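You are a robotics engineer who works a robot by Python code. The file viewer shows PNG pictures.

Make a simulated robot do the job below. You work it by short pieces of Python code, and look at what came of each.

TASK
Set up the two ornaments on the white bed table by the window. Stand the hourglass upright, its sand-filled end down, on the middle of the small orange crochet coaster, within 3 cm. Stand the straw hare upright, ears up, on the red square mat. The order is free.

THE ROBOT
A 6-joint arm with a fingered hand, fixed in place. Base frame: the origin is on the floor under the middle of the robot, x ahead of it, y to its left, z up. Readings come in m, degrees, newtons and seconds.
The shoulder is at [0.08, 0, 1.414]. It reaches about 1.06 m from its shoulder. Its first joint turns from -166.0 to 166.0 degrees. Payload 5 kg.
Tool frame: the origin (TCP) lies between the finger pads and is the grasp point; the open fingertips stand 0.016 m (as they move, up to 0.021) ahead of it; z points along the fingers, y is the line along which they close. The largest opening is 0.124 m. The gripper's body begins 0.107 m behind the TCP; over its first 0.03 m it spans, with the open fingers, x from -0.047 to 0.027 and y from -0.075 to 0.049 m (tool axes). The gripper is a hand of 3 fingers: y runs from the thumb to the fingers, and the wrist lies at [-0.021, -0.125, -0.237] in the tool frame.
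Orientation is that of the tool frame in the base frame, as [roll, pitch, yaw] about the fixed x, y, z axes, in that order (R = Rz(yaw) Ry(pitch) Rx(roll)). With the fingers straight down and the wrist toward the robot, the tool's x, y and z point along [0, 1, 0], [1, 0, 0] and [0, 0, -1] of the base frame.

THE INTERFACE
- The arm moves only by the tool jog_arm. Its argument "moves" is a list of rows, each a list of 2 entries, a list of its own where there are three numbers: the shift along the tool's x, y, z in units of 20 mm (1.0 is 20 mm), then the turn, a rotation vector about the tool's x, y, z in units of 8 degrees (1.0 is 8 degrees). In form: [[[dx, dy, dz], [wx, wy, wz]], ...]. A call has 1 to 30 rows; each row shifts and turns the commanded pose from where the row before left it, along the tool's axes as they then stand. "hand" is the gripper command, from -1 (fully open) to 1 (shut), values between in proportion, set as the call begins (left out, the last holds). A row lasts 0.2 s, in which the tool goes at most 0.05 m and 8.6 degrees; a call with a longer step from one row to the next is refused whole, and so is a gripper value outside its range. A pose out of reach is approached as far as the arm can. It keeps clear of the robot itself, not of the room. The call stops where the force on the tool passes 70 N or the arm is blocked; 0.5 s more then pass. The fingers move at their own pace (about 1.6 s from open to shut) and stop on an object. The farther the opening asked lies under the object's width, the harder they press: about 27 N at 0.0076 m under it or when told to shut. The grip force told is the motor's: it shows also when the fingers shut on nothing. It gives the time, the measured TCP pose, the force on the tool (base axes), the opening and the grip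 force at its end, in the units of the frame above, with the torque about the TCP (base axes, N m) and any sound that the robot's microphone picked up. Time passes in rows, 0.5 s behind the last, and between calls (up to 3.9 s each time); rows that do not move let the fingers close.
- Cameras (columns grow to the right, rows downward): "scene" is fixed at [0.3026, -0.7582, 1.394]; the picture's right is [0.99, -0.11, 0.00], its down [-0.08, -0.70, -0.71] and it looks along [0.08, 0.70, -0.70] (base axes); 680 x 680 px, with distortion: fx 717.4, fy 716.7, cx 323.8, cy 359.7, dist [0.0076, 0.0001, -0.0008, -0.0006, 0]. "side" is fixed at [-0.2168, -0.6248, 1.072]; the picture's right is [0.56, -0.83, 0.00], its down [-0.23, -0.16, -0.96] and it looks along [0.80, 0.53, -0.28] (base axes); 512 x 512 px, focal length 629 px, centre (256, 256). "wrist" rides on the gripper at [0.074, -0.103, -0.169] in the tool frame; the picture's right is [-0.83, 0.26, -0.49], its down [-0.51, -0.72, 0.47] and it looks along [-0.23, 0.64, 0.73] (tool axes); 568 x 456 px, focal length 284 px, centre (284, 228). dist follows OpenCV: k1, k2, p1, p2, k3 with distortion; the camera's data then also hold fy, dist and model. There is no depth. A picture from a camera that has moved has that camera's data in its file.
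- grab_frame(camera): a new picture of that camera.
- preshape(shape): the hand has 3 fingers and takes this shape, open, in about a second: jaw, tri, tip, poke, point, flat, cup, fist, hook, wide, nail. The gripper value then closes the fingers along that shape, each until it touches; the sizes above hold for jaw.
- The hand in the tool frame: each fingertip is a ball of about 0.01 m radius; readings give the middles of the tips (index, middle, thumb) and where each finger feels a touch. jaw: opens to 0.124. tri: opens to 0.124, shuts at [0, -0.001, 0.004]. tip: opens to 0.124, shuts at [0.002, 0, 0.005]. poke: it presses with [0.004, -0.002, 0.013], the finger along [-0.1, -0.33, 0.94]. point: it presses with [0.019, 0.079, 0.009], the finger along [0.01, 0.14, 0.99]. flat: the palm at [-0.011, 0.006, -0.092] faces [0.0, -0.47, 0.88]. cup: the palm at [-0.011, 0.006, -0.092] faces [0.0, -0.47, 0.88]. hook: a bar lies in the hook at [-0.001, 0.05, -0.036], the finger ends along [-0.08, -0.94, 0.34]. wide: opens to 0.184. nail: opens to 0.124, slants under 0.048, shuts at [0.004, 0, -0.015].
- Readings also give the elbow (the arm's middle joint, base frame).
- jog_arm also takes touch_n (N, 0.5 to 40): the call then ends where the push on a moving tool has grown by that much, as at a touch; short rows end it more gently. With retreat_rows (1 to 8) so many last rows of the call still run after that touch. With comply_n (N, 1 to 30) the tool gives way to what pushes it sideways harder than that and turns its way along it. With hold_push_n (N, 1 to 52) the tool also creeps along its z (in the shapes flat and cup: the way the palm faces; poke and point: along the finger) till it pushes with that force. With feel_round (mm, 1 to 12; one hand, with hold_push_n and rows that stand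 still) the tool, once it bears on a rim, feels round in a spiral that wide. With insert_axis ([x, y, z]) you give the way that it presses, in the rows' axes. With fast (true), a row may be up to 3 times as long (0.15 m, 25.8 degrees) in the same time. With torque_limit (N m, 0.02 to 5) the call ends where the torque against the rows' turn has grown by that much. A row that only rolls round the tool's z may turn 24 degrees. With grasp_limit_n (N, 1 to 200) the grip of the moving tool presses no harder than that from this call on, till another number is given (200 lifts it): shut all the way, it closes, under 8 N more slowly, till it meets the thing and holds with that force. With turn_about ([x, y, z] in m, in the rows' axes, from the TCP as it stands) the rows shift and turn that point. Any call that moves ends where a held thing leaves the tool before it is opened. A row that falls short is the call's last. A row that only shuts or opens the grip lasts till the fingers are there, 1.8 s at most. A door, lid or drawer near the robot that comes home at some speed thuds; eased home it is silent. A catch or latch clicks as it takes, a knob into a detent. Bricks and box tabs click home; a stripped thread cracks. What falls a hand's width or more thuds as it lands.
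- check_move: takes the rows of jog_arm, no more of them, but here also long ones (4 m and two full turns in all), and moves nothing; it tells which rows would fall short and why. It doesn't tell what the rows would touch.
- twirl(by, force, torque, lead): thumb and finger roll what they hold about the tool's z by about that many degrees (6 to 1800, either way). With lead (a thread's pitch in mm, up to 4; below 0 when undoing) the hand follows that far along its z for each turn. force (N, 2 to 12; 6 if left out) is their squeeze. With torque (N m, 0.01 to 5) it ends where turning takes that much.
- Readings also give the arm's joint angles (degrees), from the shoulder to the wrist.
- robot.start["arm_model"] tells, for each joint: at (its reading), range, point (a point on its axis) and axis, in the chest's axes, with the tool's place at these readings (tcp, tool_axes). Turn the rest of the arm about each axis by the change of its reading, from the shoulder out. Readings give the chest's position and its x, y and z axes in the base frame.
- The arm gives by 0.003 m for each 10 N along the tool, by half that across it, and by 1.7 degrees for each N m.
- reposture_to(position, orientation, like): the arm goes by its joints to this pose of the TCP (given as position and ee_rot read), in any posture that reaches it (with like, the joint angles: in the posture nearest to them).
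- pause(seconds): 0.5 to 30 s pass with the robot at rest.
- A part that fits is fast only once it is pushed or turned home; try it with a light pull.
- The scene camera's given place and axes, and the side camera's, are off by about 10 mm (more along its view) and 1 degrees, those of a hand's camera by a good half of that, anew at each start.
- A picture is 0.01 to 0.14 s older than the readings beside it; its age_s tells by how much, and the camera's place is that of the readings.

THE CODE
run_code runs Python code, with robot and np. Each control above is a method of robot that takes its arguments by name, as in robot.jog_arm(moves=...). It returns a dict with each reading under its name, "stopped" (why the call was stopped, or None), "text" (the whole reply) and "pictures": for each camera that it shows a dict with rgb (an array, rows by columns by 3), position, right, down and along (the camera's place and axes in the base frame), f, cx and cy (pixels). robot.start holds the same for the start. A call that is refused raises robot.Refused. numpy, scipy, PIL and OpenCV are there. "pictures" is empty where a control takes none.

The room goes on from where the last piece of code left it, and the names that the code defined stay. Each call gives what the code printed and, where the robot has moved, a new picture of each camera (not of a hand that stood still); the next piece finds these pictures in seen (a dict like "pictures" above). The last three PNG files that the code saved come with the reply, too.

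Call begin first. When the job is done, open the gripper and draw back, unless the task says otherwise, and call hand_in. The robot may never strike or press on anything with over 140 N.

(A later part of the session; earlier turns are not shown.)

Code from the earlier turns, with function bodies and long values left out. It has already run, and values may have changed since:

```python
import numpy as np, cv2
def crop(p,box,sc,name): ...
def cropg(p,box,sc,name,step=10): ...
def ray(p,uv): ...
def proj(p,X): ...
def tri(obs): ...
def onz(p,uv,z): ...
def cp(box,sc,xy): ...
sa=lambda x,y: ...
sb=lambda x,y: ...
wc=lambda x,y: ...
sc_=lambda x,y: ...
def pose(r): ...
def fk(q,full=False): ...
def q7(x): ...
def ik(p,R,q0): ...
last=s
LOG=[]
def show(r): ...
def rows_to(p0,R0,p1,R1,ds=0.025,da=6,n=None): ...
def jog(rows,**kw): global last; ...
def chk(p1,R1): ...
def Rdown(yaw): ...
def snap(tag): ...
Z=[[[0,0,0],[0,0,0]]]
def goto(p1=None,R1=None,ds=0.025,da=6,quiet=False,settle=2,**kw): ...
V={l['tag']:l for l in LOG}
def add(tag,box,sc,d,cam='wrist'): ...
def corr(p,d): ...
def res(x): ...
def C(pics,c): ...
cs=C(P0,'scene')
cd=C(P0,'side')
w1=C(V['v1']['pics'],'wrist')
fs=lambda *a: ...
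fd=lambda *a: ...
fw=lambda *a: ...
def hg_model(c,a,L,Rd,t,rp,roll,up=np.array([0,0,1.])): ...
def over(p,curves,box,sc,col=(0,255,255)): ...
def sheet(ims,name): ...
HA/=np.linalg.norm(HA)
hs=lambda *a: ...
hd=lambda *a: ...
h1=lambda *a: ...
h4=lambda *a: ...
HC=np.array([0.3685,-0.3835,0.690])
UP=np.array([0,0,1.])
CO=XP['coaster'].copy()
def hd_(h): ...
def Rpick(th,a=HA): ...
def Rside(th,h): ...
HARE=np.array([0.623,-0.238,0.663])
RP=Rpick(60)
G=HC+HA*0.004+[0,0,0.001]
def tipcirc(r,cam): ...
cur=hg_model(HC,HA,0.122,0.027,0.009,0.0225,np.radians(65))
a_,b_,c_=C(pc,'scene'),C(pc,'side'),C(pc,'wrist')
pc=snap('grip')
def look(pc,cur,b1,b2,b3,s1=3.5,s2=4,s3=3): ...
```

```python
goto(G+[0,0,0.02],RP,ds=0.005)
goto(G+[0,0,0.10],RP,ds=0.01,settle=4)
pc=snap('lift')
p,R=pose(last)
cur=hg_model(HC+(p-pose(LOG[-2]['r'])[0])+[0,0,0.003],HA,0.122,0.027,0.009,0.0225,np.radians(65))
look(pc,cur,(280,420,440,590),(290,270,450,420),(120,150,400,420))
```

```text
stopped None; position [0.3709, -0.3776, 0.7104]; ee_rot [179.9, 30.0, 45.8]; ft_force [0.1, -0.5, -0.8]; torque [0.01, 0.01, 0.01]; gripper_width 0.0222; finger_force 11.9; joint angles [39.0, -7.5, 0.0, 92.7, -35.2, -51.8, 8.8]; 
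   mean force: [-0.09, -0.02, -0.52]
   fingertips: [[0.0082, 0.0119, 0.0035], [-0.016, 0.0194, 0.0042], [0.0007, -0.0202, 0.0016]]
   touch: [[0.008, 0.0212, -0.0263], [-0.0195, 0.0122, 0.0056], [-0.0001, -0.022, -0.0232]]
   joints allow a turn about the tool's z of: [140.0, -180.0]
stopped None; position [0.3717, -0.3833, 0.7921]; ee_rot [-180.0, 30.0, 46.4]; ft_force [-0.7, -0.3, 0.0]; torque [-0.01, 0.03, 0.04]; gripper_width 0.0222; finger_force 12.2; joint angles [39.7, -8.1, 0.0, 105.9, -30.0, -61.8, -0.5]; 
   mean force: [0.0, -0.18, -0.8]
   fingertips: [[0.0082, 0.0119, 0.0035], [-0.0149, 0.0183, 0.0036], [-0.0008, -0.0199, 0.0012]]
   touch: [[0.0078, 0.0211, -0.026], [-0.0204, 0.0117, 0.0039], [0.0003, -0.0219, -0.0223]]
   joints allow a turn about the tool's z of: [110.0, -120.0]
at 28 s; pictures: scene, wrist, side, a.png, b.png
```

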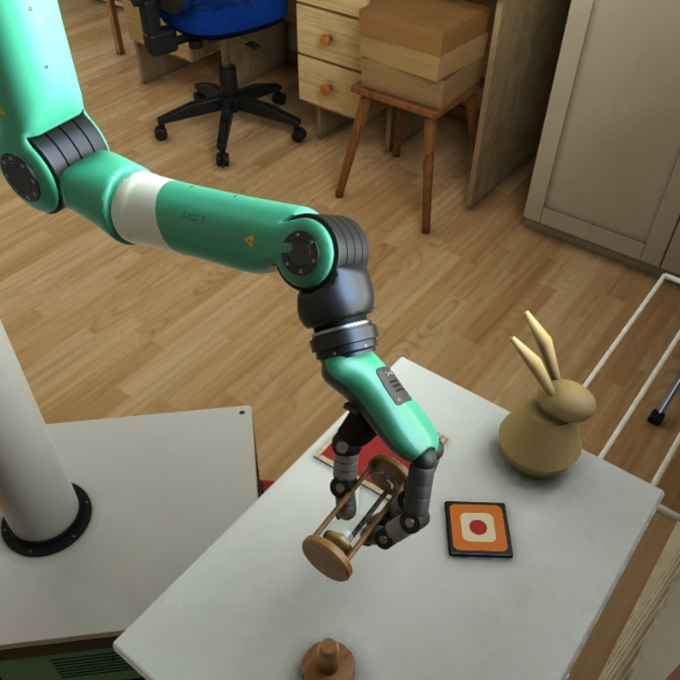

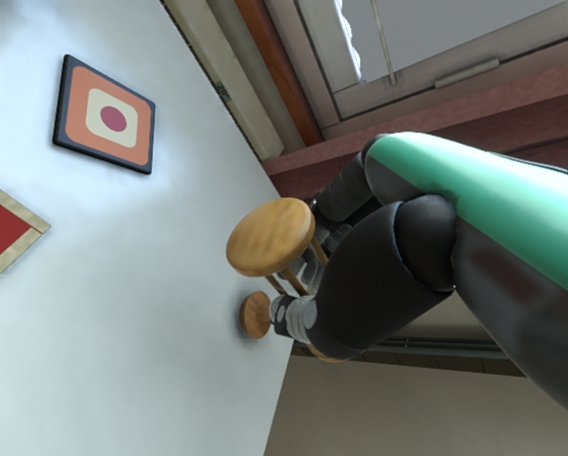

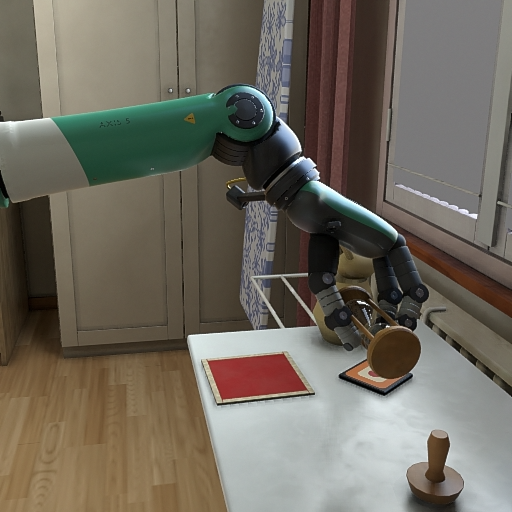

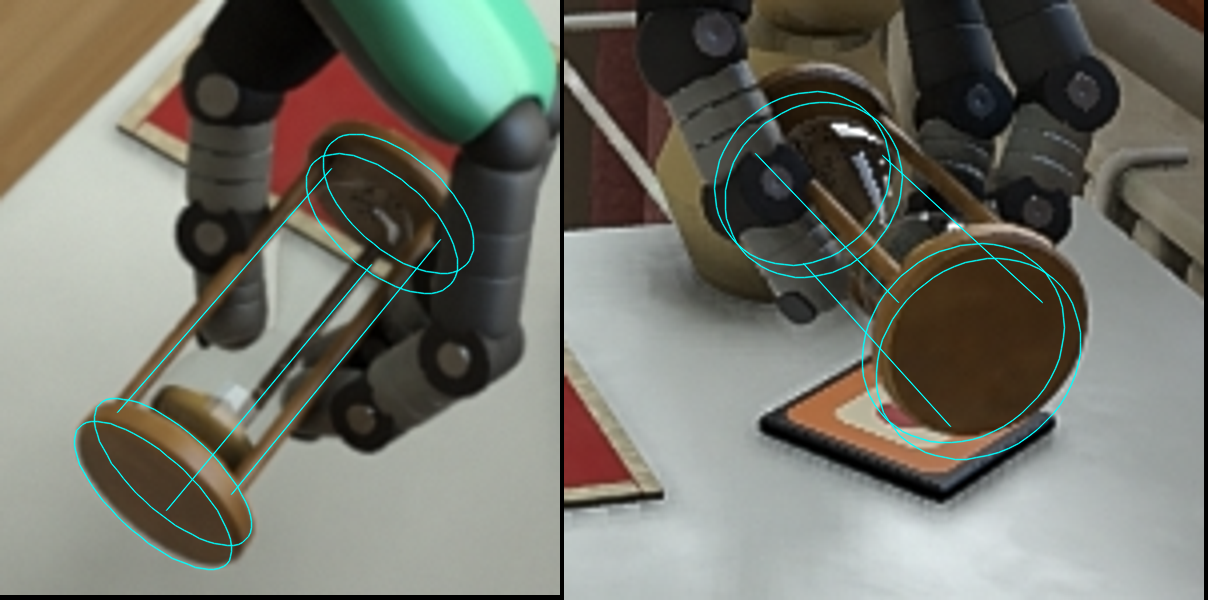

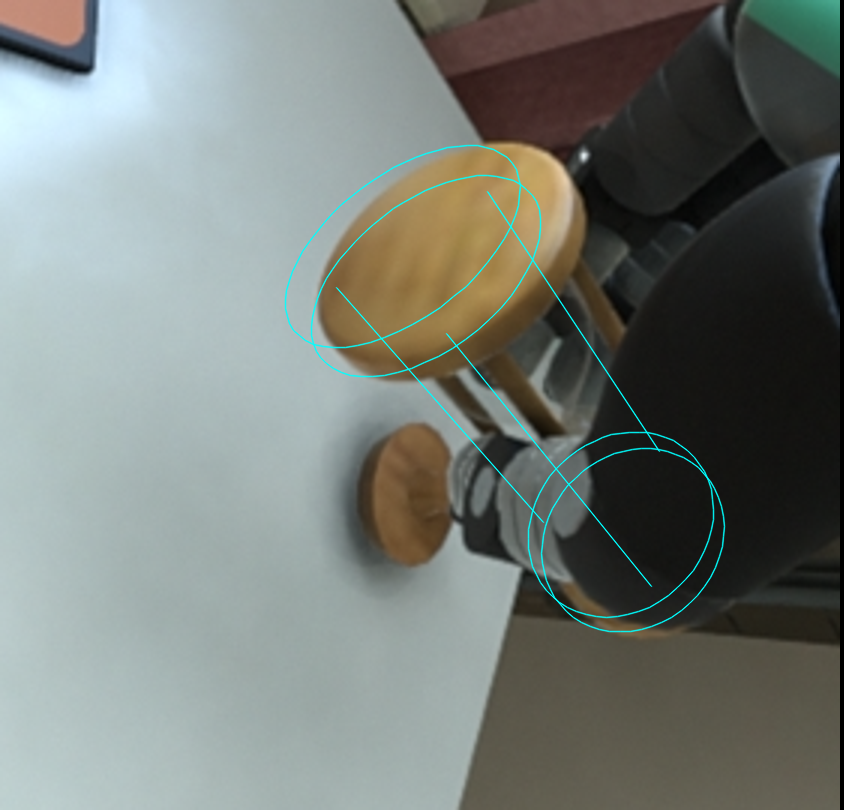

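```python
def jpath(q0,q1,n):
    return [fk(np.array(q0)+(np.array(q1)-q0)*t) for t in np.linspace(0,1,n+1)]
def rows_path(poses):
    rows=[]
    for (pa,Ra),(pb,Rb) in zip(poses[:-1],poses[1:]): rows+=rows_to(pa,Ra,pb,Rb,n=1)
    return rows
q0=np.array(last['joint angles'])
T1=np.array([0.43,-0.36,0.83]);R1=Rside(60,35)
q1,e=ik(T1,R1,[58,0,0,80,60,-50,-20]);print(q0,q1,e)
p0,R0=pose(last)
# orientation from joint path, position along a straight line
jp=jpath(q0,q1,28)
poses=[(p0+(T1-p0)*t+[0,0,0.02*np.sin(np.pi*t)],Rj) for t,(pj,Rj) in zip(np.linspace(0,1,29),jp)]
poses[0]=(p0,R0)
q=q0
for i,(pp,RR) in enumerate(poses):
    q,e=ik(pp,RR,q)
    if i%4==0: print(i,pp,q.round(0),round(e,4),'axis',RR@RP.T@HA,fk(q,True)[2][5])
rows=rows_path(poses);print(max(np.linalg.norm(r[1])*8 for r in rows))
print(robot.check_move(moves=rows)['text'])
```

```text
[ 39.7  -8.1   0.  105.9 -30.  -61.8  -0.5] [ 75.0678  -1.0735   0.      86.7742  66.4168 -69.0829 -14.6419] 6.738564396037347e-10
0 [ 0.3717 -0.3833  0.7921] [ 40.  -8.   0. 106. -30. -62.  -1.] 0.0 axis [0.6896 0.7242 0.    ] [ 0.3504 -0.2247  1.0085]
4 [ 0.38   -0.38    0.8062] [ 46.  -4.   0. 109. -15. -70.  -6.] 0.0 axis [0.7077 0.673  0.2152] [ 0.3407 -0.2668  1.0472]
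8 [ 0.3884 -0.3766  0.8186] [ 52.  -1.   0. 109.  -1. -77.  -7.] 0.0 axis [0.692  0.5847 0.4234] [ 0.3213 -0.3081  1.0701]
12 [ 0.3967 -0.3733  0.8278] [ 58.   1.   0. 107.  12. -81.  -7.] 0.0 axis [0.6364 0.4676 0.6134] [ 0.2945 -0.3444  1.0752]
16 [ 0.405  -0.37    0.8333] [ 64.   2.   0. 104.  25. -81.  -6.] 0.0 axis [0.5366 0.335  0.7745] [ 0.263  -0.372   1.0619]
20 [ 0.4133 -0.3667  0.8348] [ 69.   1.   0. 100.  38. -79.  -6.] 0.0 axis [0.3928 0.2024 0.8971] [ 0.2307 -0.3882  1.0313]
24 [ 0.4217 -0.3633  0.8333] [ 73.   0.   0.  94.  51. -74.  -9.] 0.0 axis [0.2105 0.0858 0.9738] [ 0.2019 -0.3914  0.9861]
28 [ 0.43 -0.36  0.83] [ 75.  -1.   0.  87.  66. -69. -15.] 0.0 axis [0. 0. 1.] [ 0.1812 -0.3819  0.9302]
3.4536799653447705
every row is in reach
fingertips at the last pose, as now bent (base frame): [[0.442, -0.364, 0.835], [0.435, -0.376, 0.815], [0.419, -0.341, 0.829]]
at 28 s; pictures: scene, wrist, side
```

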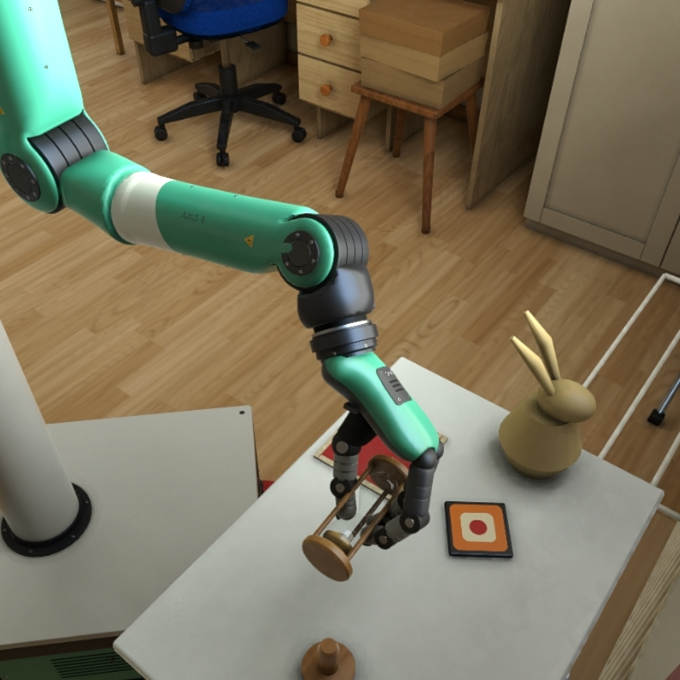

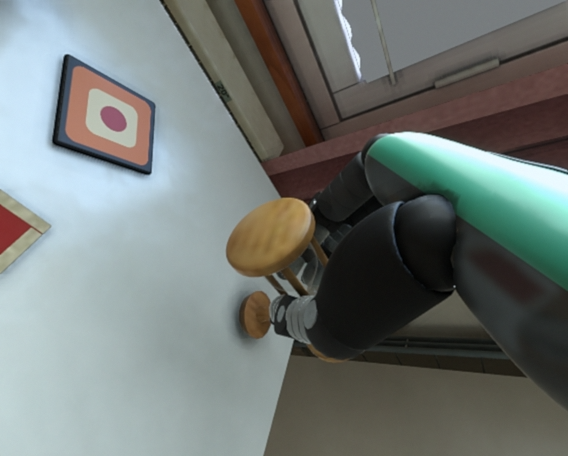

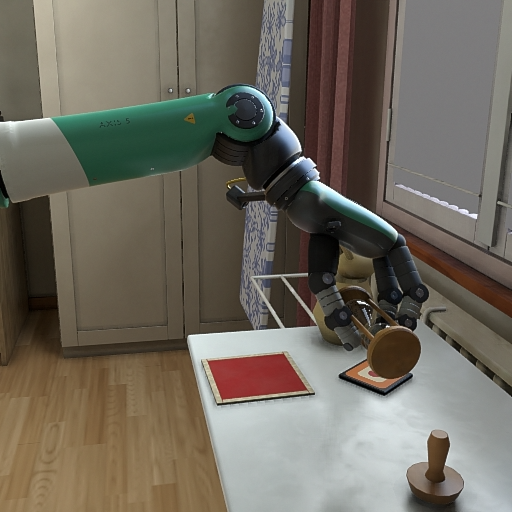

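```python
show(jog(rows+Z*2))
pc=snap('up')
p,R=pose(last)
HCt=RP.T@(np.array([0,0,0.009])-HA*0.004); HAt=RP.T@HA; HUt=RP.T@UP
def held(r): 
    p,R=pose(r);return hg_model(p+R@HCt,R@HAt,0.122,0.027,0.009,0.0225,np.radians(65),up=R@HUt)
def boxat(cam,X,w,h):
    u,v=proj(cam,X)[0];return (int(u-w/2),int(v-h/2),int(u+w/2),int(v+h/2))
def look2(pc,cur,X,w=150,h=170):
    look(pc,cur,boxat(C(pc,'scene'),X,w,h),boxat(C(pc,'side'),X,w,h),(120,150,400,420),4,4,3)
look2(pc,held(last),p)
```

```text
stopped None; position [0.4286, -0.3607, 0.8297]; ee_rot [179.9, -60.1, 34.8]; ft_force [0.0, -0.6, -1.0]; torque [0.0, -0.01, -0.03]; gripper_width 0.0215; finger_force 11.7; joint angles [75.4, -1.4, 0.0, 86.8, 66.7, -69.0, -15.0]; 
   mean force: [0.16, -0.12, -0.56]
   fingertips: [[0.0082, 0.0119, 0.0035], [-0.0149, 0.0183, 0.0036], [-0.0008, -0.0199, 0.0012]]
   touch: [[0.0076, 0.0215, -0.0255], [-0.0193, 0.0106, 0.0024], [0.0001, -0.0225, -0.024]]
   joints allow a turn about the tool's z of: [110.0, -80.0]
at 35 s; pictures: scene, wrist, side, a.png, b.png
```

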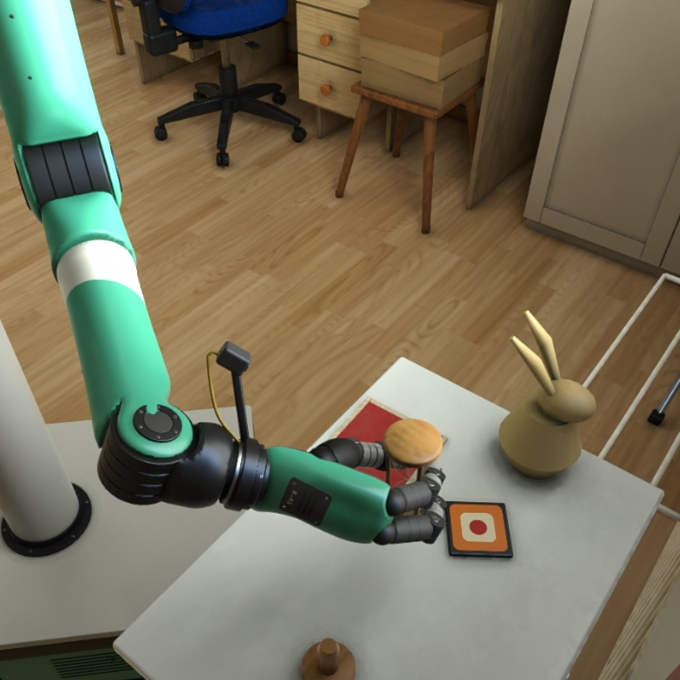

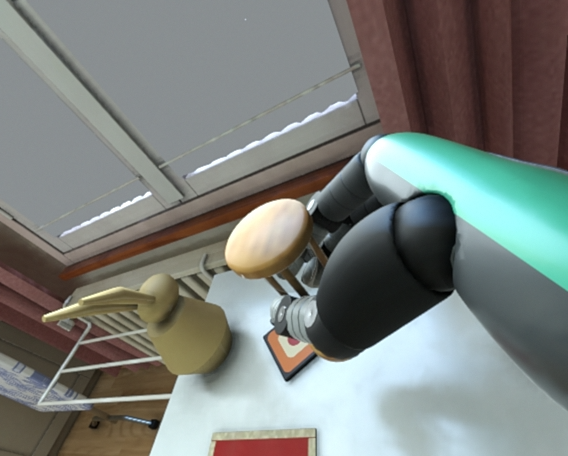

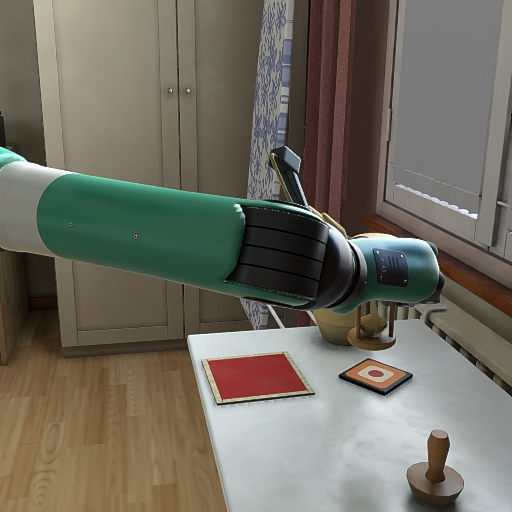

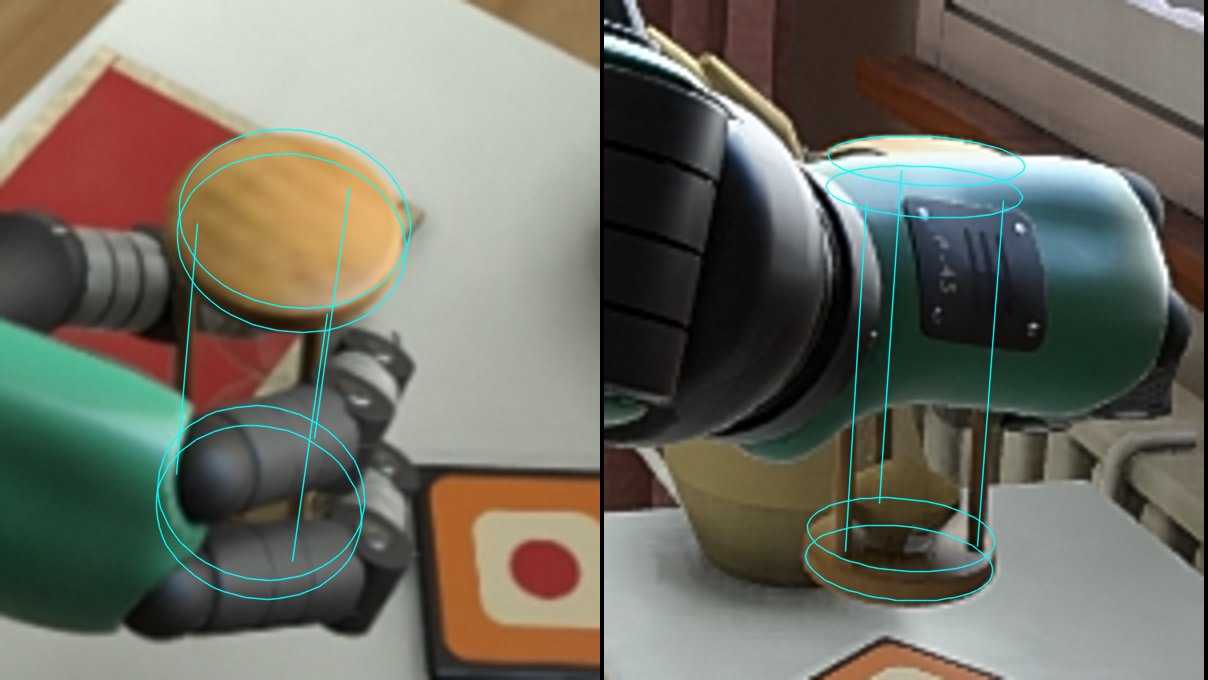

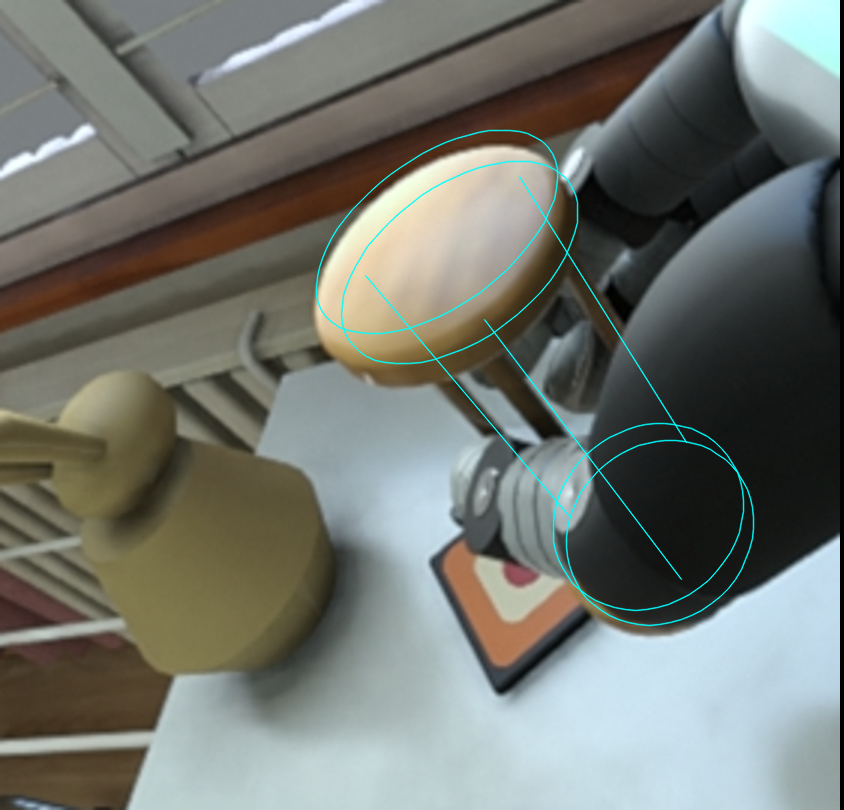

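```python
HCt=HCt+np.array([0,-0.0015,0])
R1=Rside(60,30)
base_t=HCt-HAt*0.061
TP=CO-R1@base_t
print(TP)
goto(TP+[0,0,0.07],R1,ds=0.012)
goto(TP+[0,0,0.02],R1,ds=0.008,settle=3)
pc=snap('above')
p,R=pose(last);print('base',p+R@base_t)
look2(pc,held(last),p-[0,0,0.02])
```

```text
[ 0.5302 -0.3314  0.7343]
stopped None; position [0.5323, -0.3293, 0.8041]; ee_rot [-180.0, -59.9, 29.9]; ft_force [-0.3, 0.1, -1.0]; torque [-0.01, -0.04, -0.01]; gripper_width 0.0224; finger_force 12.0; joint angles [58.4, -1.7, 0.0, 83.4, 65.5, -47.8, -8.6]; 
   mean force: [0.42, -0.04, -0.79]
   fingertips: [[0.0082, 0.0119, 0.0035], [-0.0153, 0.0173, 0.0017], [0.001, -0.02, 0.0023]]
   touch: [[0.0092, 0.0218, -0.0256], [-0.0196, 0.0113, 0.003], [-0.0002, -0.0219, -0.0231]]
   joints allow a turn about the tool's z of: [170.0, -70.0]
stopped None; position [0.5295, -0.3305, 0.7545]; ee_rot [-180.0, -59.9, 29.9]; ft_force [-0.8, -0.3, -1.4]; torque [0.0, 0.0, 0.0]; gripper_width 0.0231; finger_force 12.4; joint angles [58.9, 0.7, 0.0, 72.4, 73.2, -45.2, -19.9]; 
   mean force: [0.33, 0.08, -0.88]
   fingertips: [[0.0082, 0.0119, 0.0035], [-0.0153, 0.0173, 0.0017], [-0.0006, -0.0201, 0.0016]]
   touch: [[0.0093, 0.0207, -0.0264], [-0.0197, 0.0109, 0.0035], [-0.0007, -0.0216, -0.023]]
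   joints allow a turn about the tool's z of: [150.0, -50.0]
base [ 0.5209 -0.3337  0.6895]
at 39 s; pictures: scene, wrist, side, a.png, b.png
```

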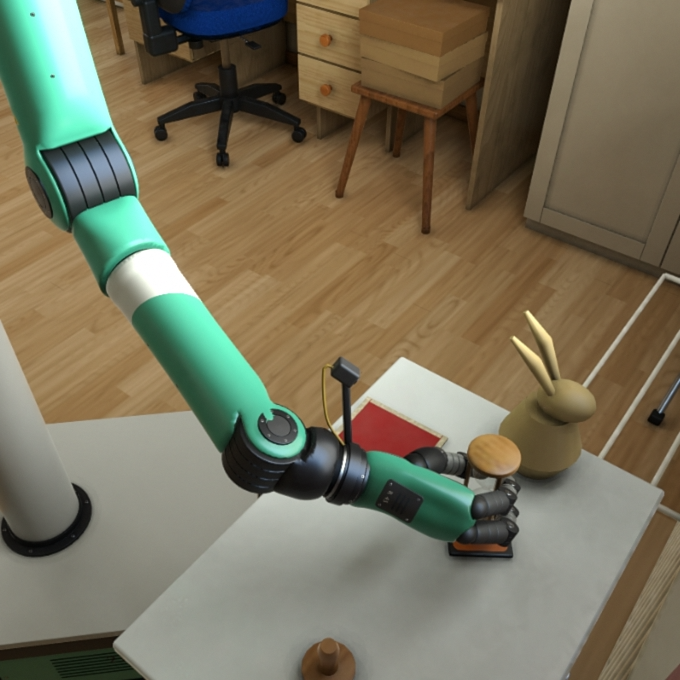

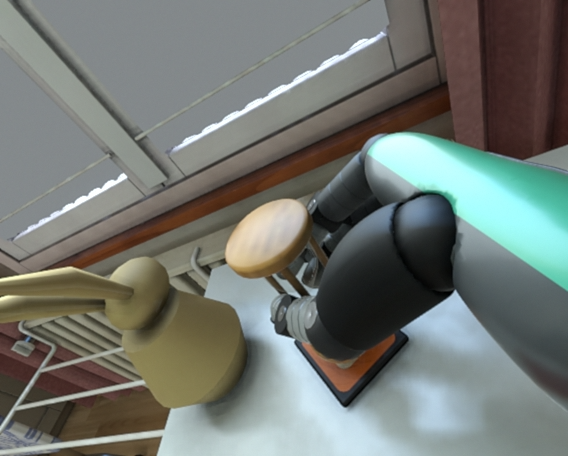

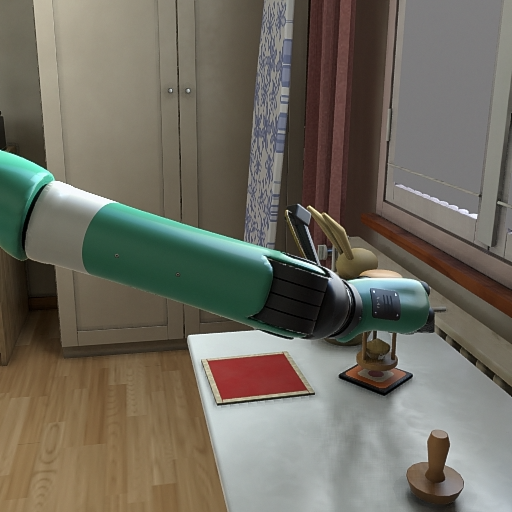

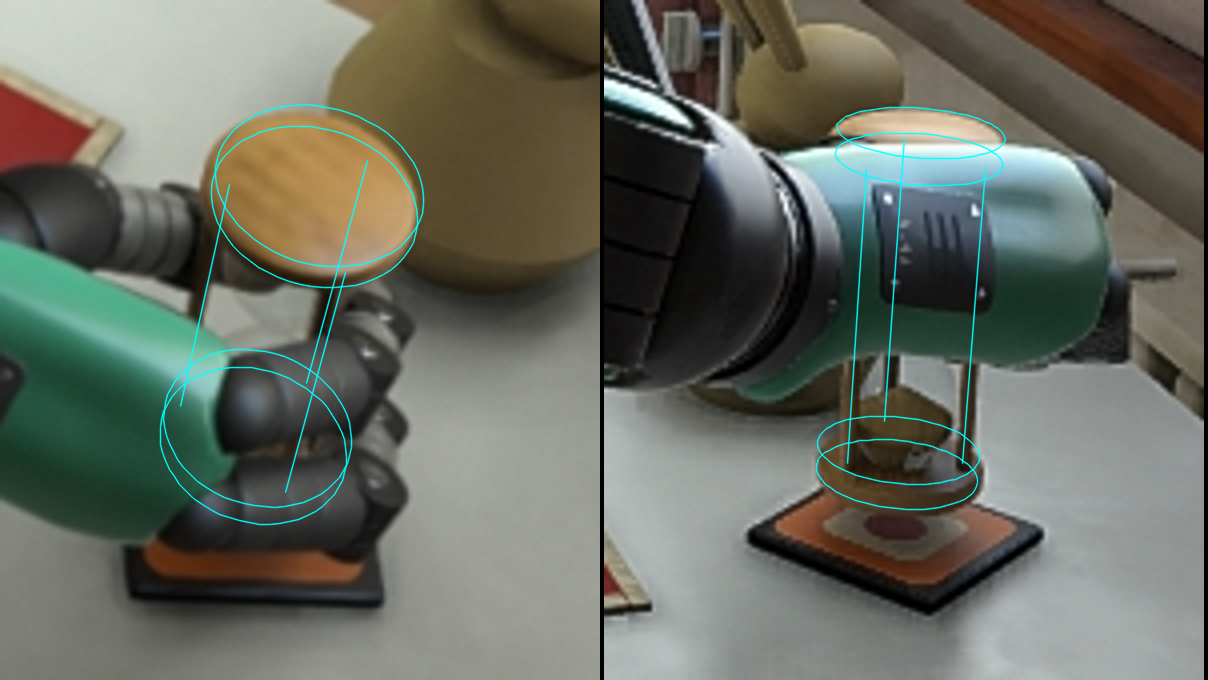

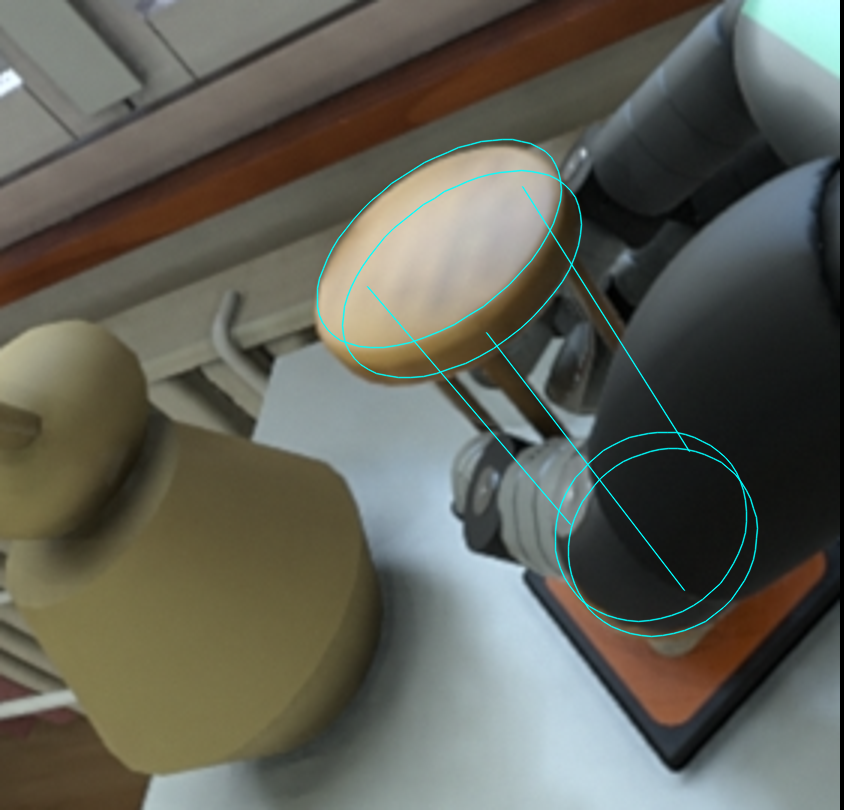

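```python
p,R=pose(last)
goto(p-[0,0,0.012],R,ds=0.003,touch_n=3,settle=1)
p,R=pose(last)
if not last['stopped']: goto(p-[0,0,0.014],R,ds=0.0008,touch_n=2,settle=0)
last=robot.pause(seconds=1);show(last)
pc=snap('down')
p,R=pose(last);print('base',p+R@base_t)
look2(pc,held(last),p-[0,0,0.02])
```

```text
stopped None; position [0.5271, -0.3322, 0.7414]; ee_rot [-180.0, -59.9, 29.9]; ft_force [-0.4, -0.2, -0.9]; torque [-0.01, -0.02, -0.04]; gripper_width 0.0231; finger_force 11.9; joint angles [59.1, 1.5, 0.0, 69.5, 75.2, -44.8, -22.9]; 
   fingertips: [[0.0082, 0.0119, 0.0035], [-0.0153, 0.0173, 0.0017], [-0.0006, -0.0201, 0.0016]]
   touch: [[0.0087, 0.0216, -0.0268], [-0.0197, 0.0115, 0.0035], [0.0001, -0.0218, -0.0245]]
   joints allow a turn about the tool's z of: [150.0, -40.0]
stopped stopped in row 10: the force on the tool changed by as much as was asked; the commanded pose now lies on the row's line, as far along as the tool got; position [0.5282, -0.3311, 0.7351]; ee_rot [-180.0, -59.9, 29.9]; ft_force [-1.0, -0.6, 0.8]; torque [0.02, -0.02, 0.01]; gripper_width 0.0218; finger_force 12.4; joint angles [59.2, 2.1, 0.0, 67.9, 76.2, -44.6, -24.3]; 
   fingertips: [[0.0094, 0.0109, 0.0032], [-0.0153, 0.0173, 0.0017], [-0.0006, -0.0201, 0.0016]]
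   touch: [[0.0088, 0.0209, -0.0274], [-0.0204, 0.0114, 0.0035], [-0.0013, -0.0215, -0.0224]]
   joints allow a turn about the tool's z of: [150.0, -40.0]
   stopped in row 10: the force on the tool changed by as much as was asked; the commanded pose now lies on the row's line, as far along as the tool got
stopped None; position [0.5281, -0.3312, 0.7348]; ee_rot [-180.0, -59.9, 29.9]; ft_force [0.1, -0.1, 0.2]; torque [-0.03, 0.0, -0.01]; gripper_width 0.0225; finger_force 11.7; joint angles [59.2, 2.1, 0.0, 67.8, 76.3, -44.6, -24.4]; 
   mean force: [0.03, -0.21, 0.41]
   fingertips: [[0.0094, 0.0109, 0.0032], [-0.0153, 0.0173, 0.0017], [0.0013, -0.0204, 0.0016]]
   touch: [[0.0092, 0.021, -0.027], [-0.0203, 0.0107, 0.0034], [-0.0002, -0.0216, -0.0226]]
base [ 0.5195 -0.3344  0.6698]
at 44 s; pictures: scene, wrist, side, a.png, b.png
```

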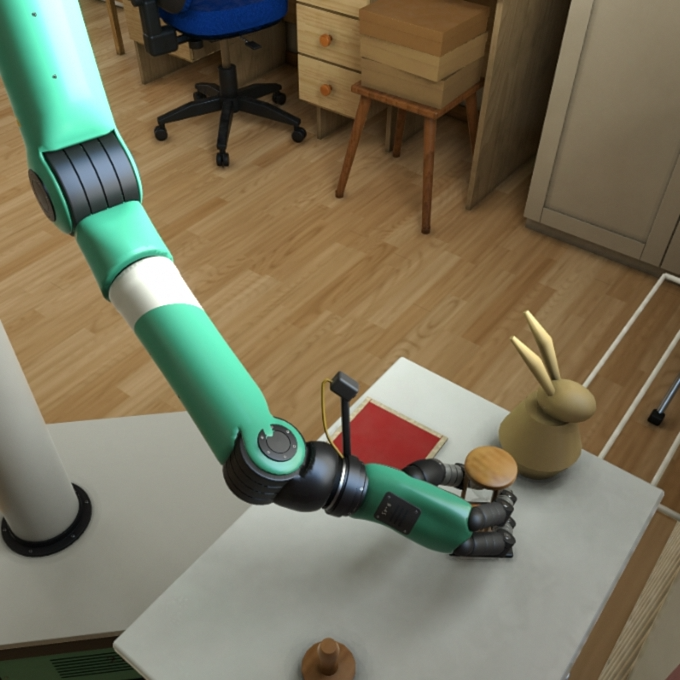

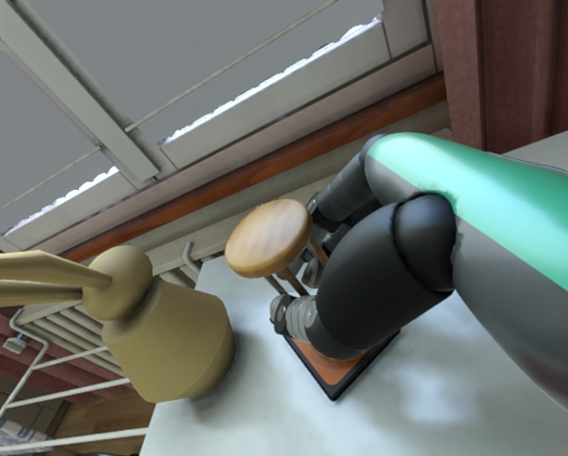

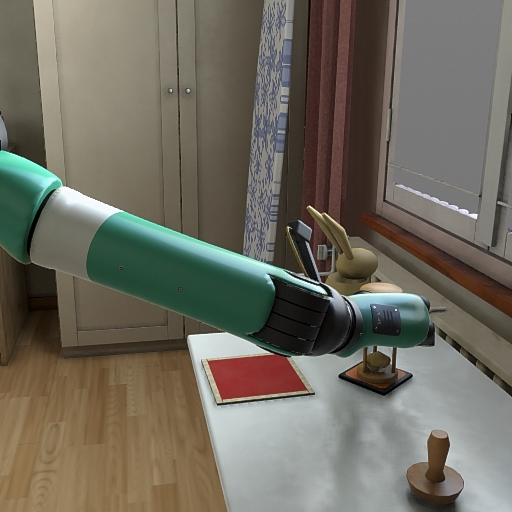

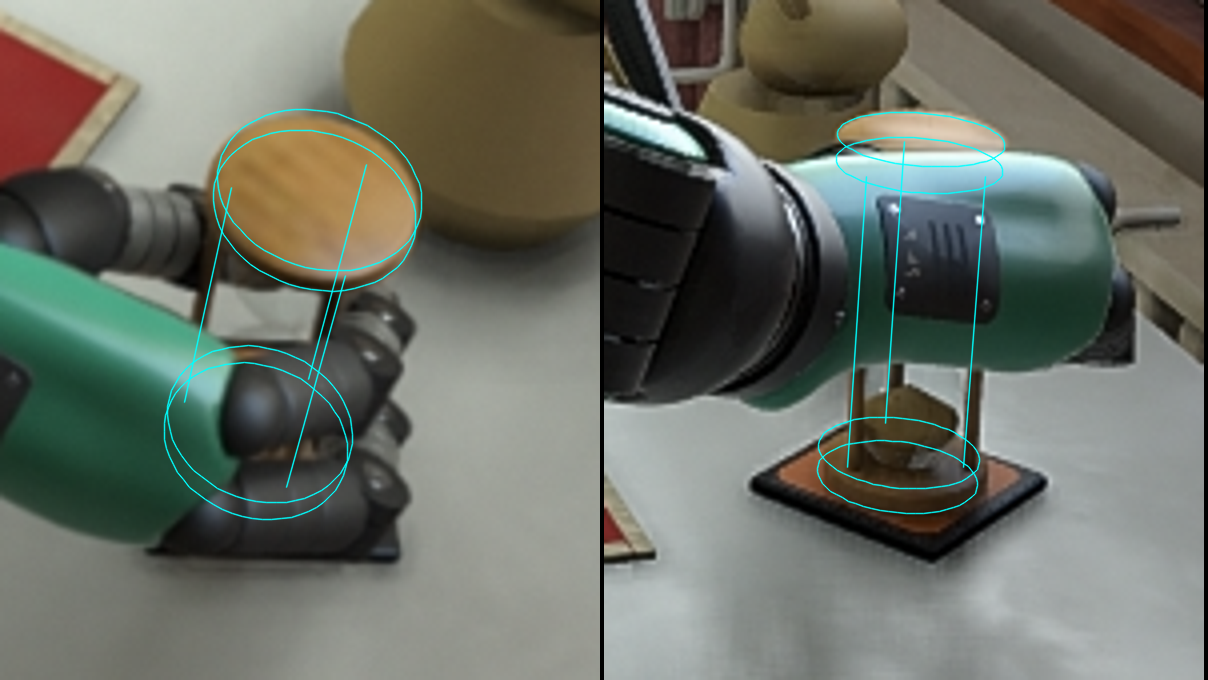

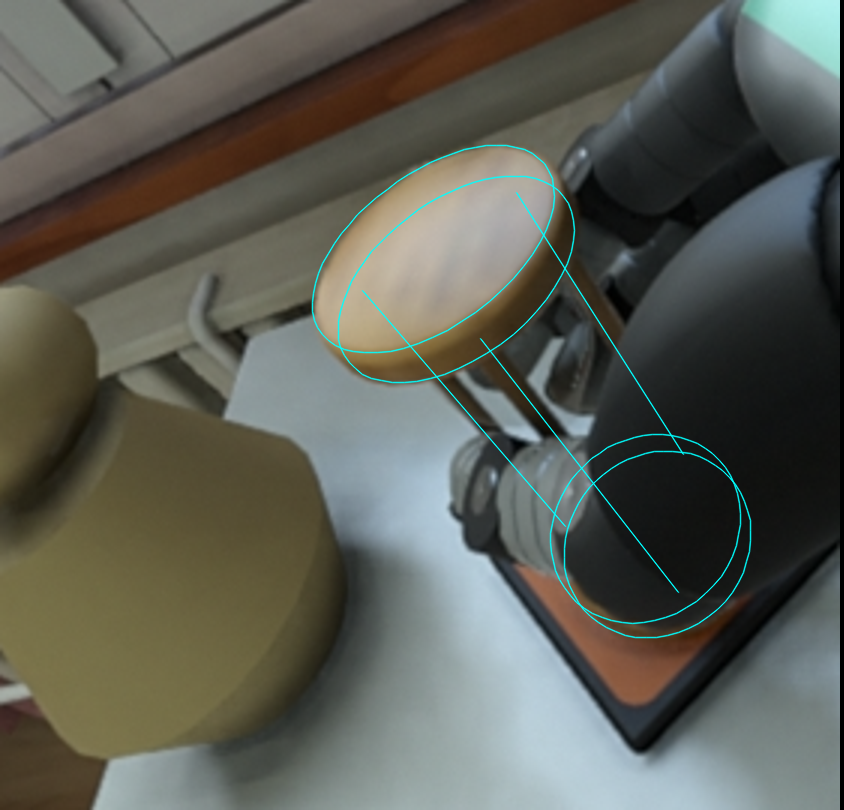

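```python
for h in (0.58,0.45,0.3,0.1,-0.2,-0.65):
    r=jog(Z*2,hand=h);print(h,r['gripper_width'],r['finger_force'],r['ft_force'],r.get('touch'),r['stopped'])
show(last)
pc=snap('open')
cur=hg_model(CO+[0,0,0.061],UP,0.122,0.027,0.009,0.0225,np.radians(65),up=R@HUt)
look2(pc,cur,p-[0,0,0.02])
```

```text
0.58 0.024 0.1 [-0.4, -0.4, 0.1] [[0.0093, 0.021, -0.0268], [-0.0198, 0.0108, 0.0028], [-0.0002, -0.0227, -0.0249]] None
0.45 0.0338 0.0 [-1.8, -0.2, 0.5] None None
0.3 0.0427 0.1 [-0.1, 0.3, -0.4] None None
0.1 0.0547 0.1 [-0.5, 0.2, -0.6] None None
-0.2 0.0717 0.1 [-0.4, -0.4, -0.3] None None
-0.65 0.1011 0.2 [0.0, 0.7, 0.7] None None
stopped None; position [0.5282, -0.3312, 0.7349]; ee_rot [-180.0, -59.9, 29.9]; ft_force [0.0, 0.7, 0.7]; torque [0.0, -0.03, 0.0]; gripper_width 0.1011; finger_force 0.2; joint angles [59.2, 2.1, 0.0, 67.8, 76.3, -44.6, -24.5]; 
   mean force: [-0.25, 0.12, 0.06]
   fingertips: [[0.009, 0.06, 0.0047], [-0.0161, 0.0604, 0.005], [-0.0003, -0.0621, 0.0032]]
   joints allow a turn about the tool's z of: [150.0, -40.0]
at 50 s; pictures: scene, wrist, side, a.png, b.png
```

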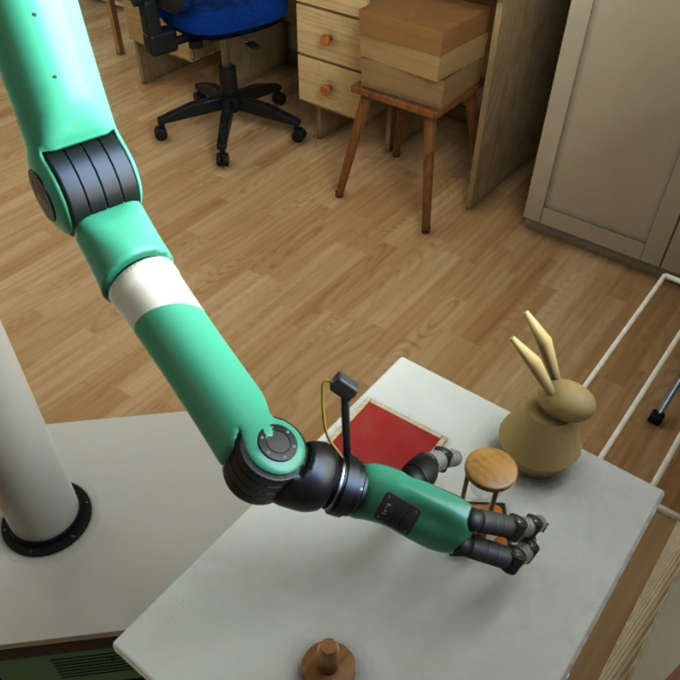

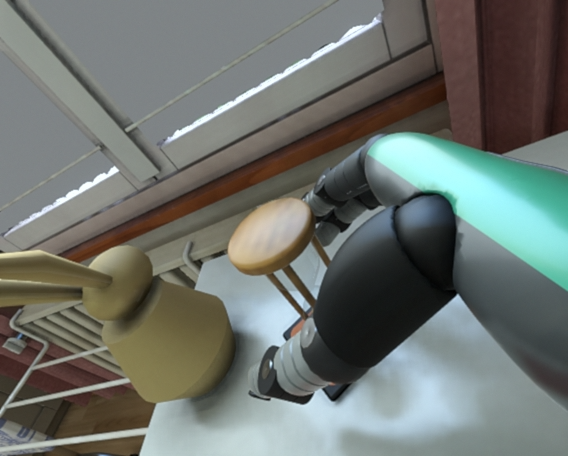

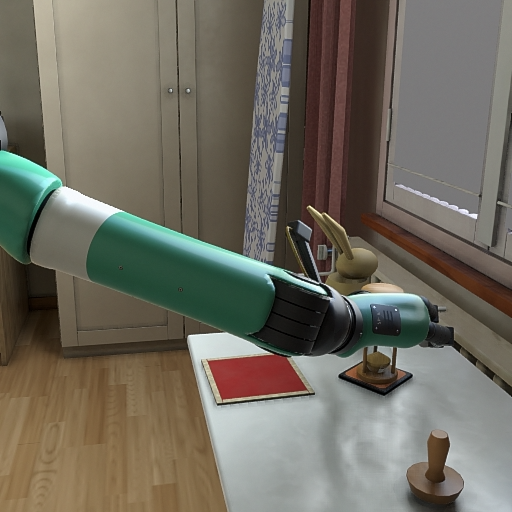

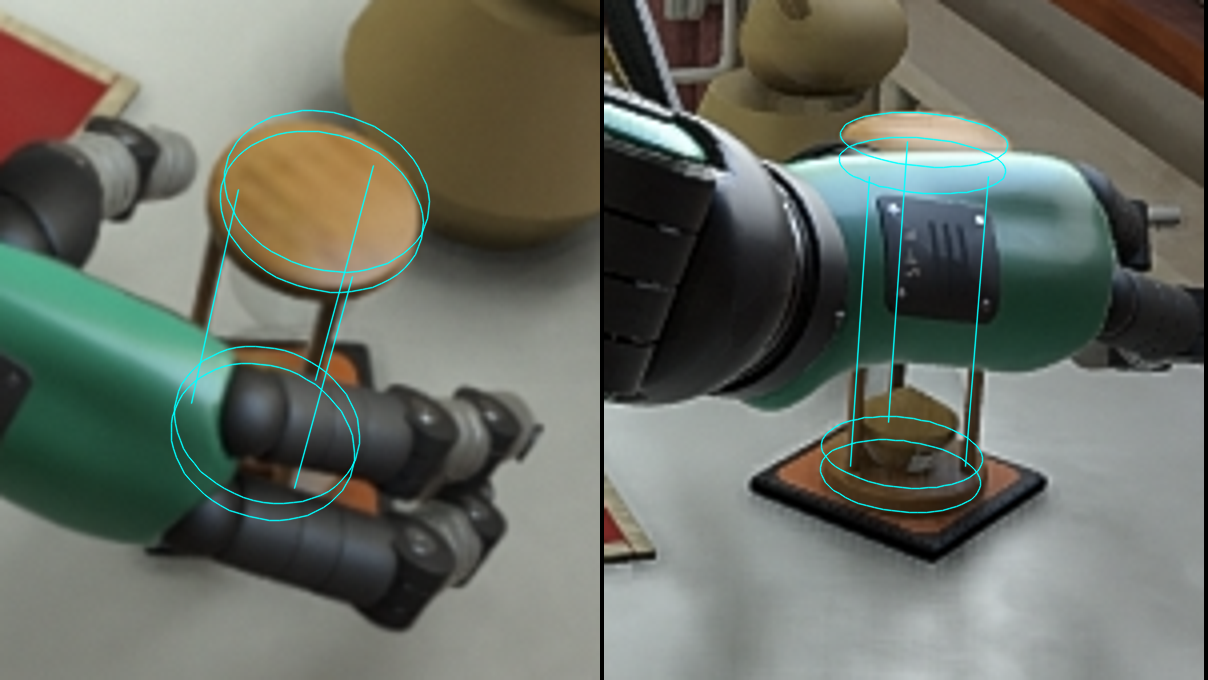

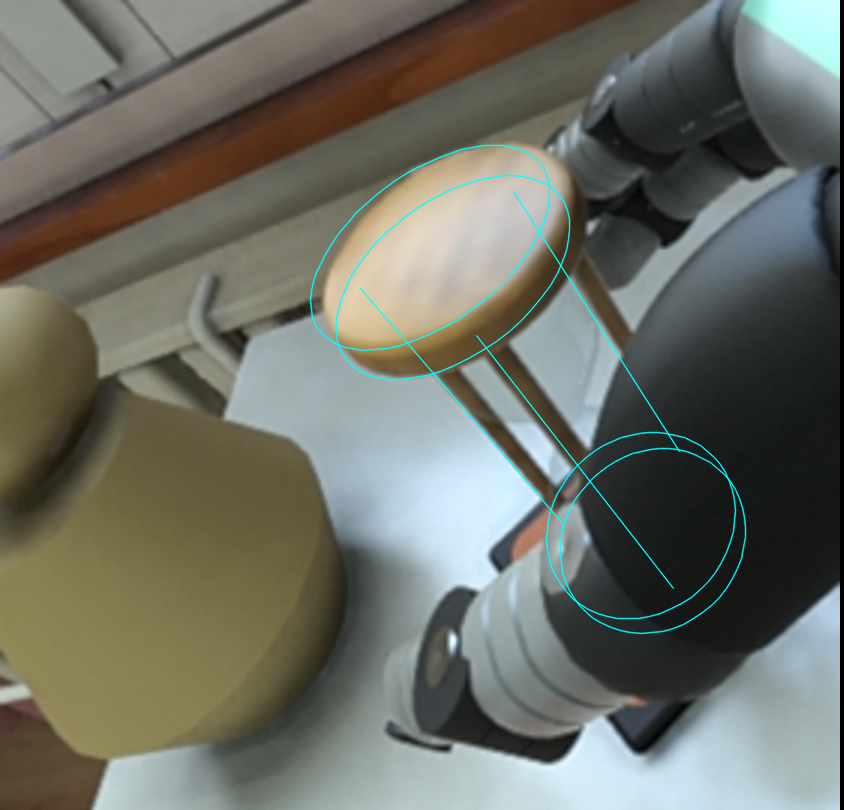

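```python
p,R=pose(last)
goto(p-R[:,2]*0.09,R,ds=0.008,touch_n=4,settle=0)
p,R=pose(last)
if not last['stopped']: goto(p+[-0.02,0.0,0.11],R,ds=0.015)
pc=snap('back')
th=np.linspace(0,2*np.pi,40);circ=np.c_[np.cos(th),np.sin(th),0*th]
def hare_model(B,face=-35):
    cu=[B+circ*r+[0,0,z] for r,z in ((0.031,0),(0.047,0.036),(0.027,0.099))]
    n=hd_(face);m=hd_(face+90);Hc=B+n*0.015+[0,0,0.120]
    cu+=[Hc+np.outer(np.cos(th),n)*0.032+np.outer(np.sin(th),m)*0.022,Hc+np.outer(np.cos(th),n)*0.032+np.outer(np.sin(th),UP)*0.022,Hc+np.outer(np.cos(th),m)*0.022+np.outer(np.sin(th),UP)*0.022]
    return cu
hm=hare_model(HARE)
sheet([over(cs,hm,(480,300,620,490),3.5),over(cd,hm,(290,195,400,355),4)],'a.png')
wv=C(V['up']['pics'],'wrist');wv2=C(V['down']['pics'],'wrist')
sheet([over(w1,hm,(90,30,210,200),3),over(wv,hm,(100,260,250,390),3),over(wv2,hm,(60,230,250,420),2.5)],'b.png')
```

```text
stopped None; position [0.4603, -0.3724, 0.7806]; ee_rot [179.9, -59.8, 29.9]; ft_force [0.5, 0.6, 0.8]; torque [0.0, 0.01, 0.02]; gripper_width 0.1011; finger_force 0.1; joint angles [70.5, 0.5, 0.0, 77.1, 69.7, -57.2, -19.1]; 
   fingertips: [[0.009, 0.06, 0.0047], [-0.0161, 0.0604, 0.005], [-0.0003, -0.0621, 0.0032]]
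   joints allow a turn about the tool's z of: [160.0, -60.0]
stopped None; position [0.4405, -0.3718, 0.8923]; ee_rot [-179.9, -59.8, 30.0]; ft_force [-0.3, 0.4, -0.9]; torque [-0.02, -0.01, 0.0]; gripper_width 0.1011; finger_force 0.0; joint angles [73.4, -3.0, 0.0, 98.5, 61.4, -67.3, -2.0]; 
   mean force: [-0.13, 0.14, 0.59]
   fingertips: [[0.009, 0.06, 0.0047], [-0.0161, 0.0604, 0.005], [-0.0003, -0.0621, 0.0032]]
   joints allow a turn about the tool's z of: [90.0, -100.0]
Traceback (most recent call last):
  File "code21", line 15, in <module>
    wv=C(V['up']['pics'],'wrist');wv2=C(V['down']['pics'],'wrist')
         ~^^^^^^
KeyError: 'up'
at 56 s; pictures: scene, wrist, side, a.png
```

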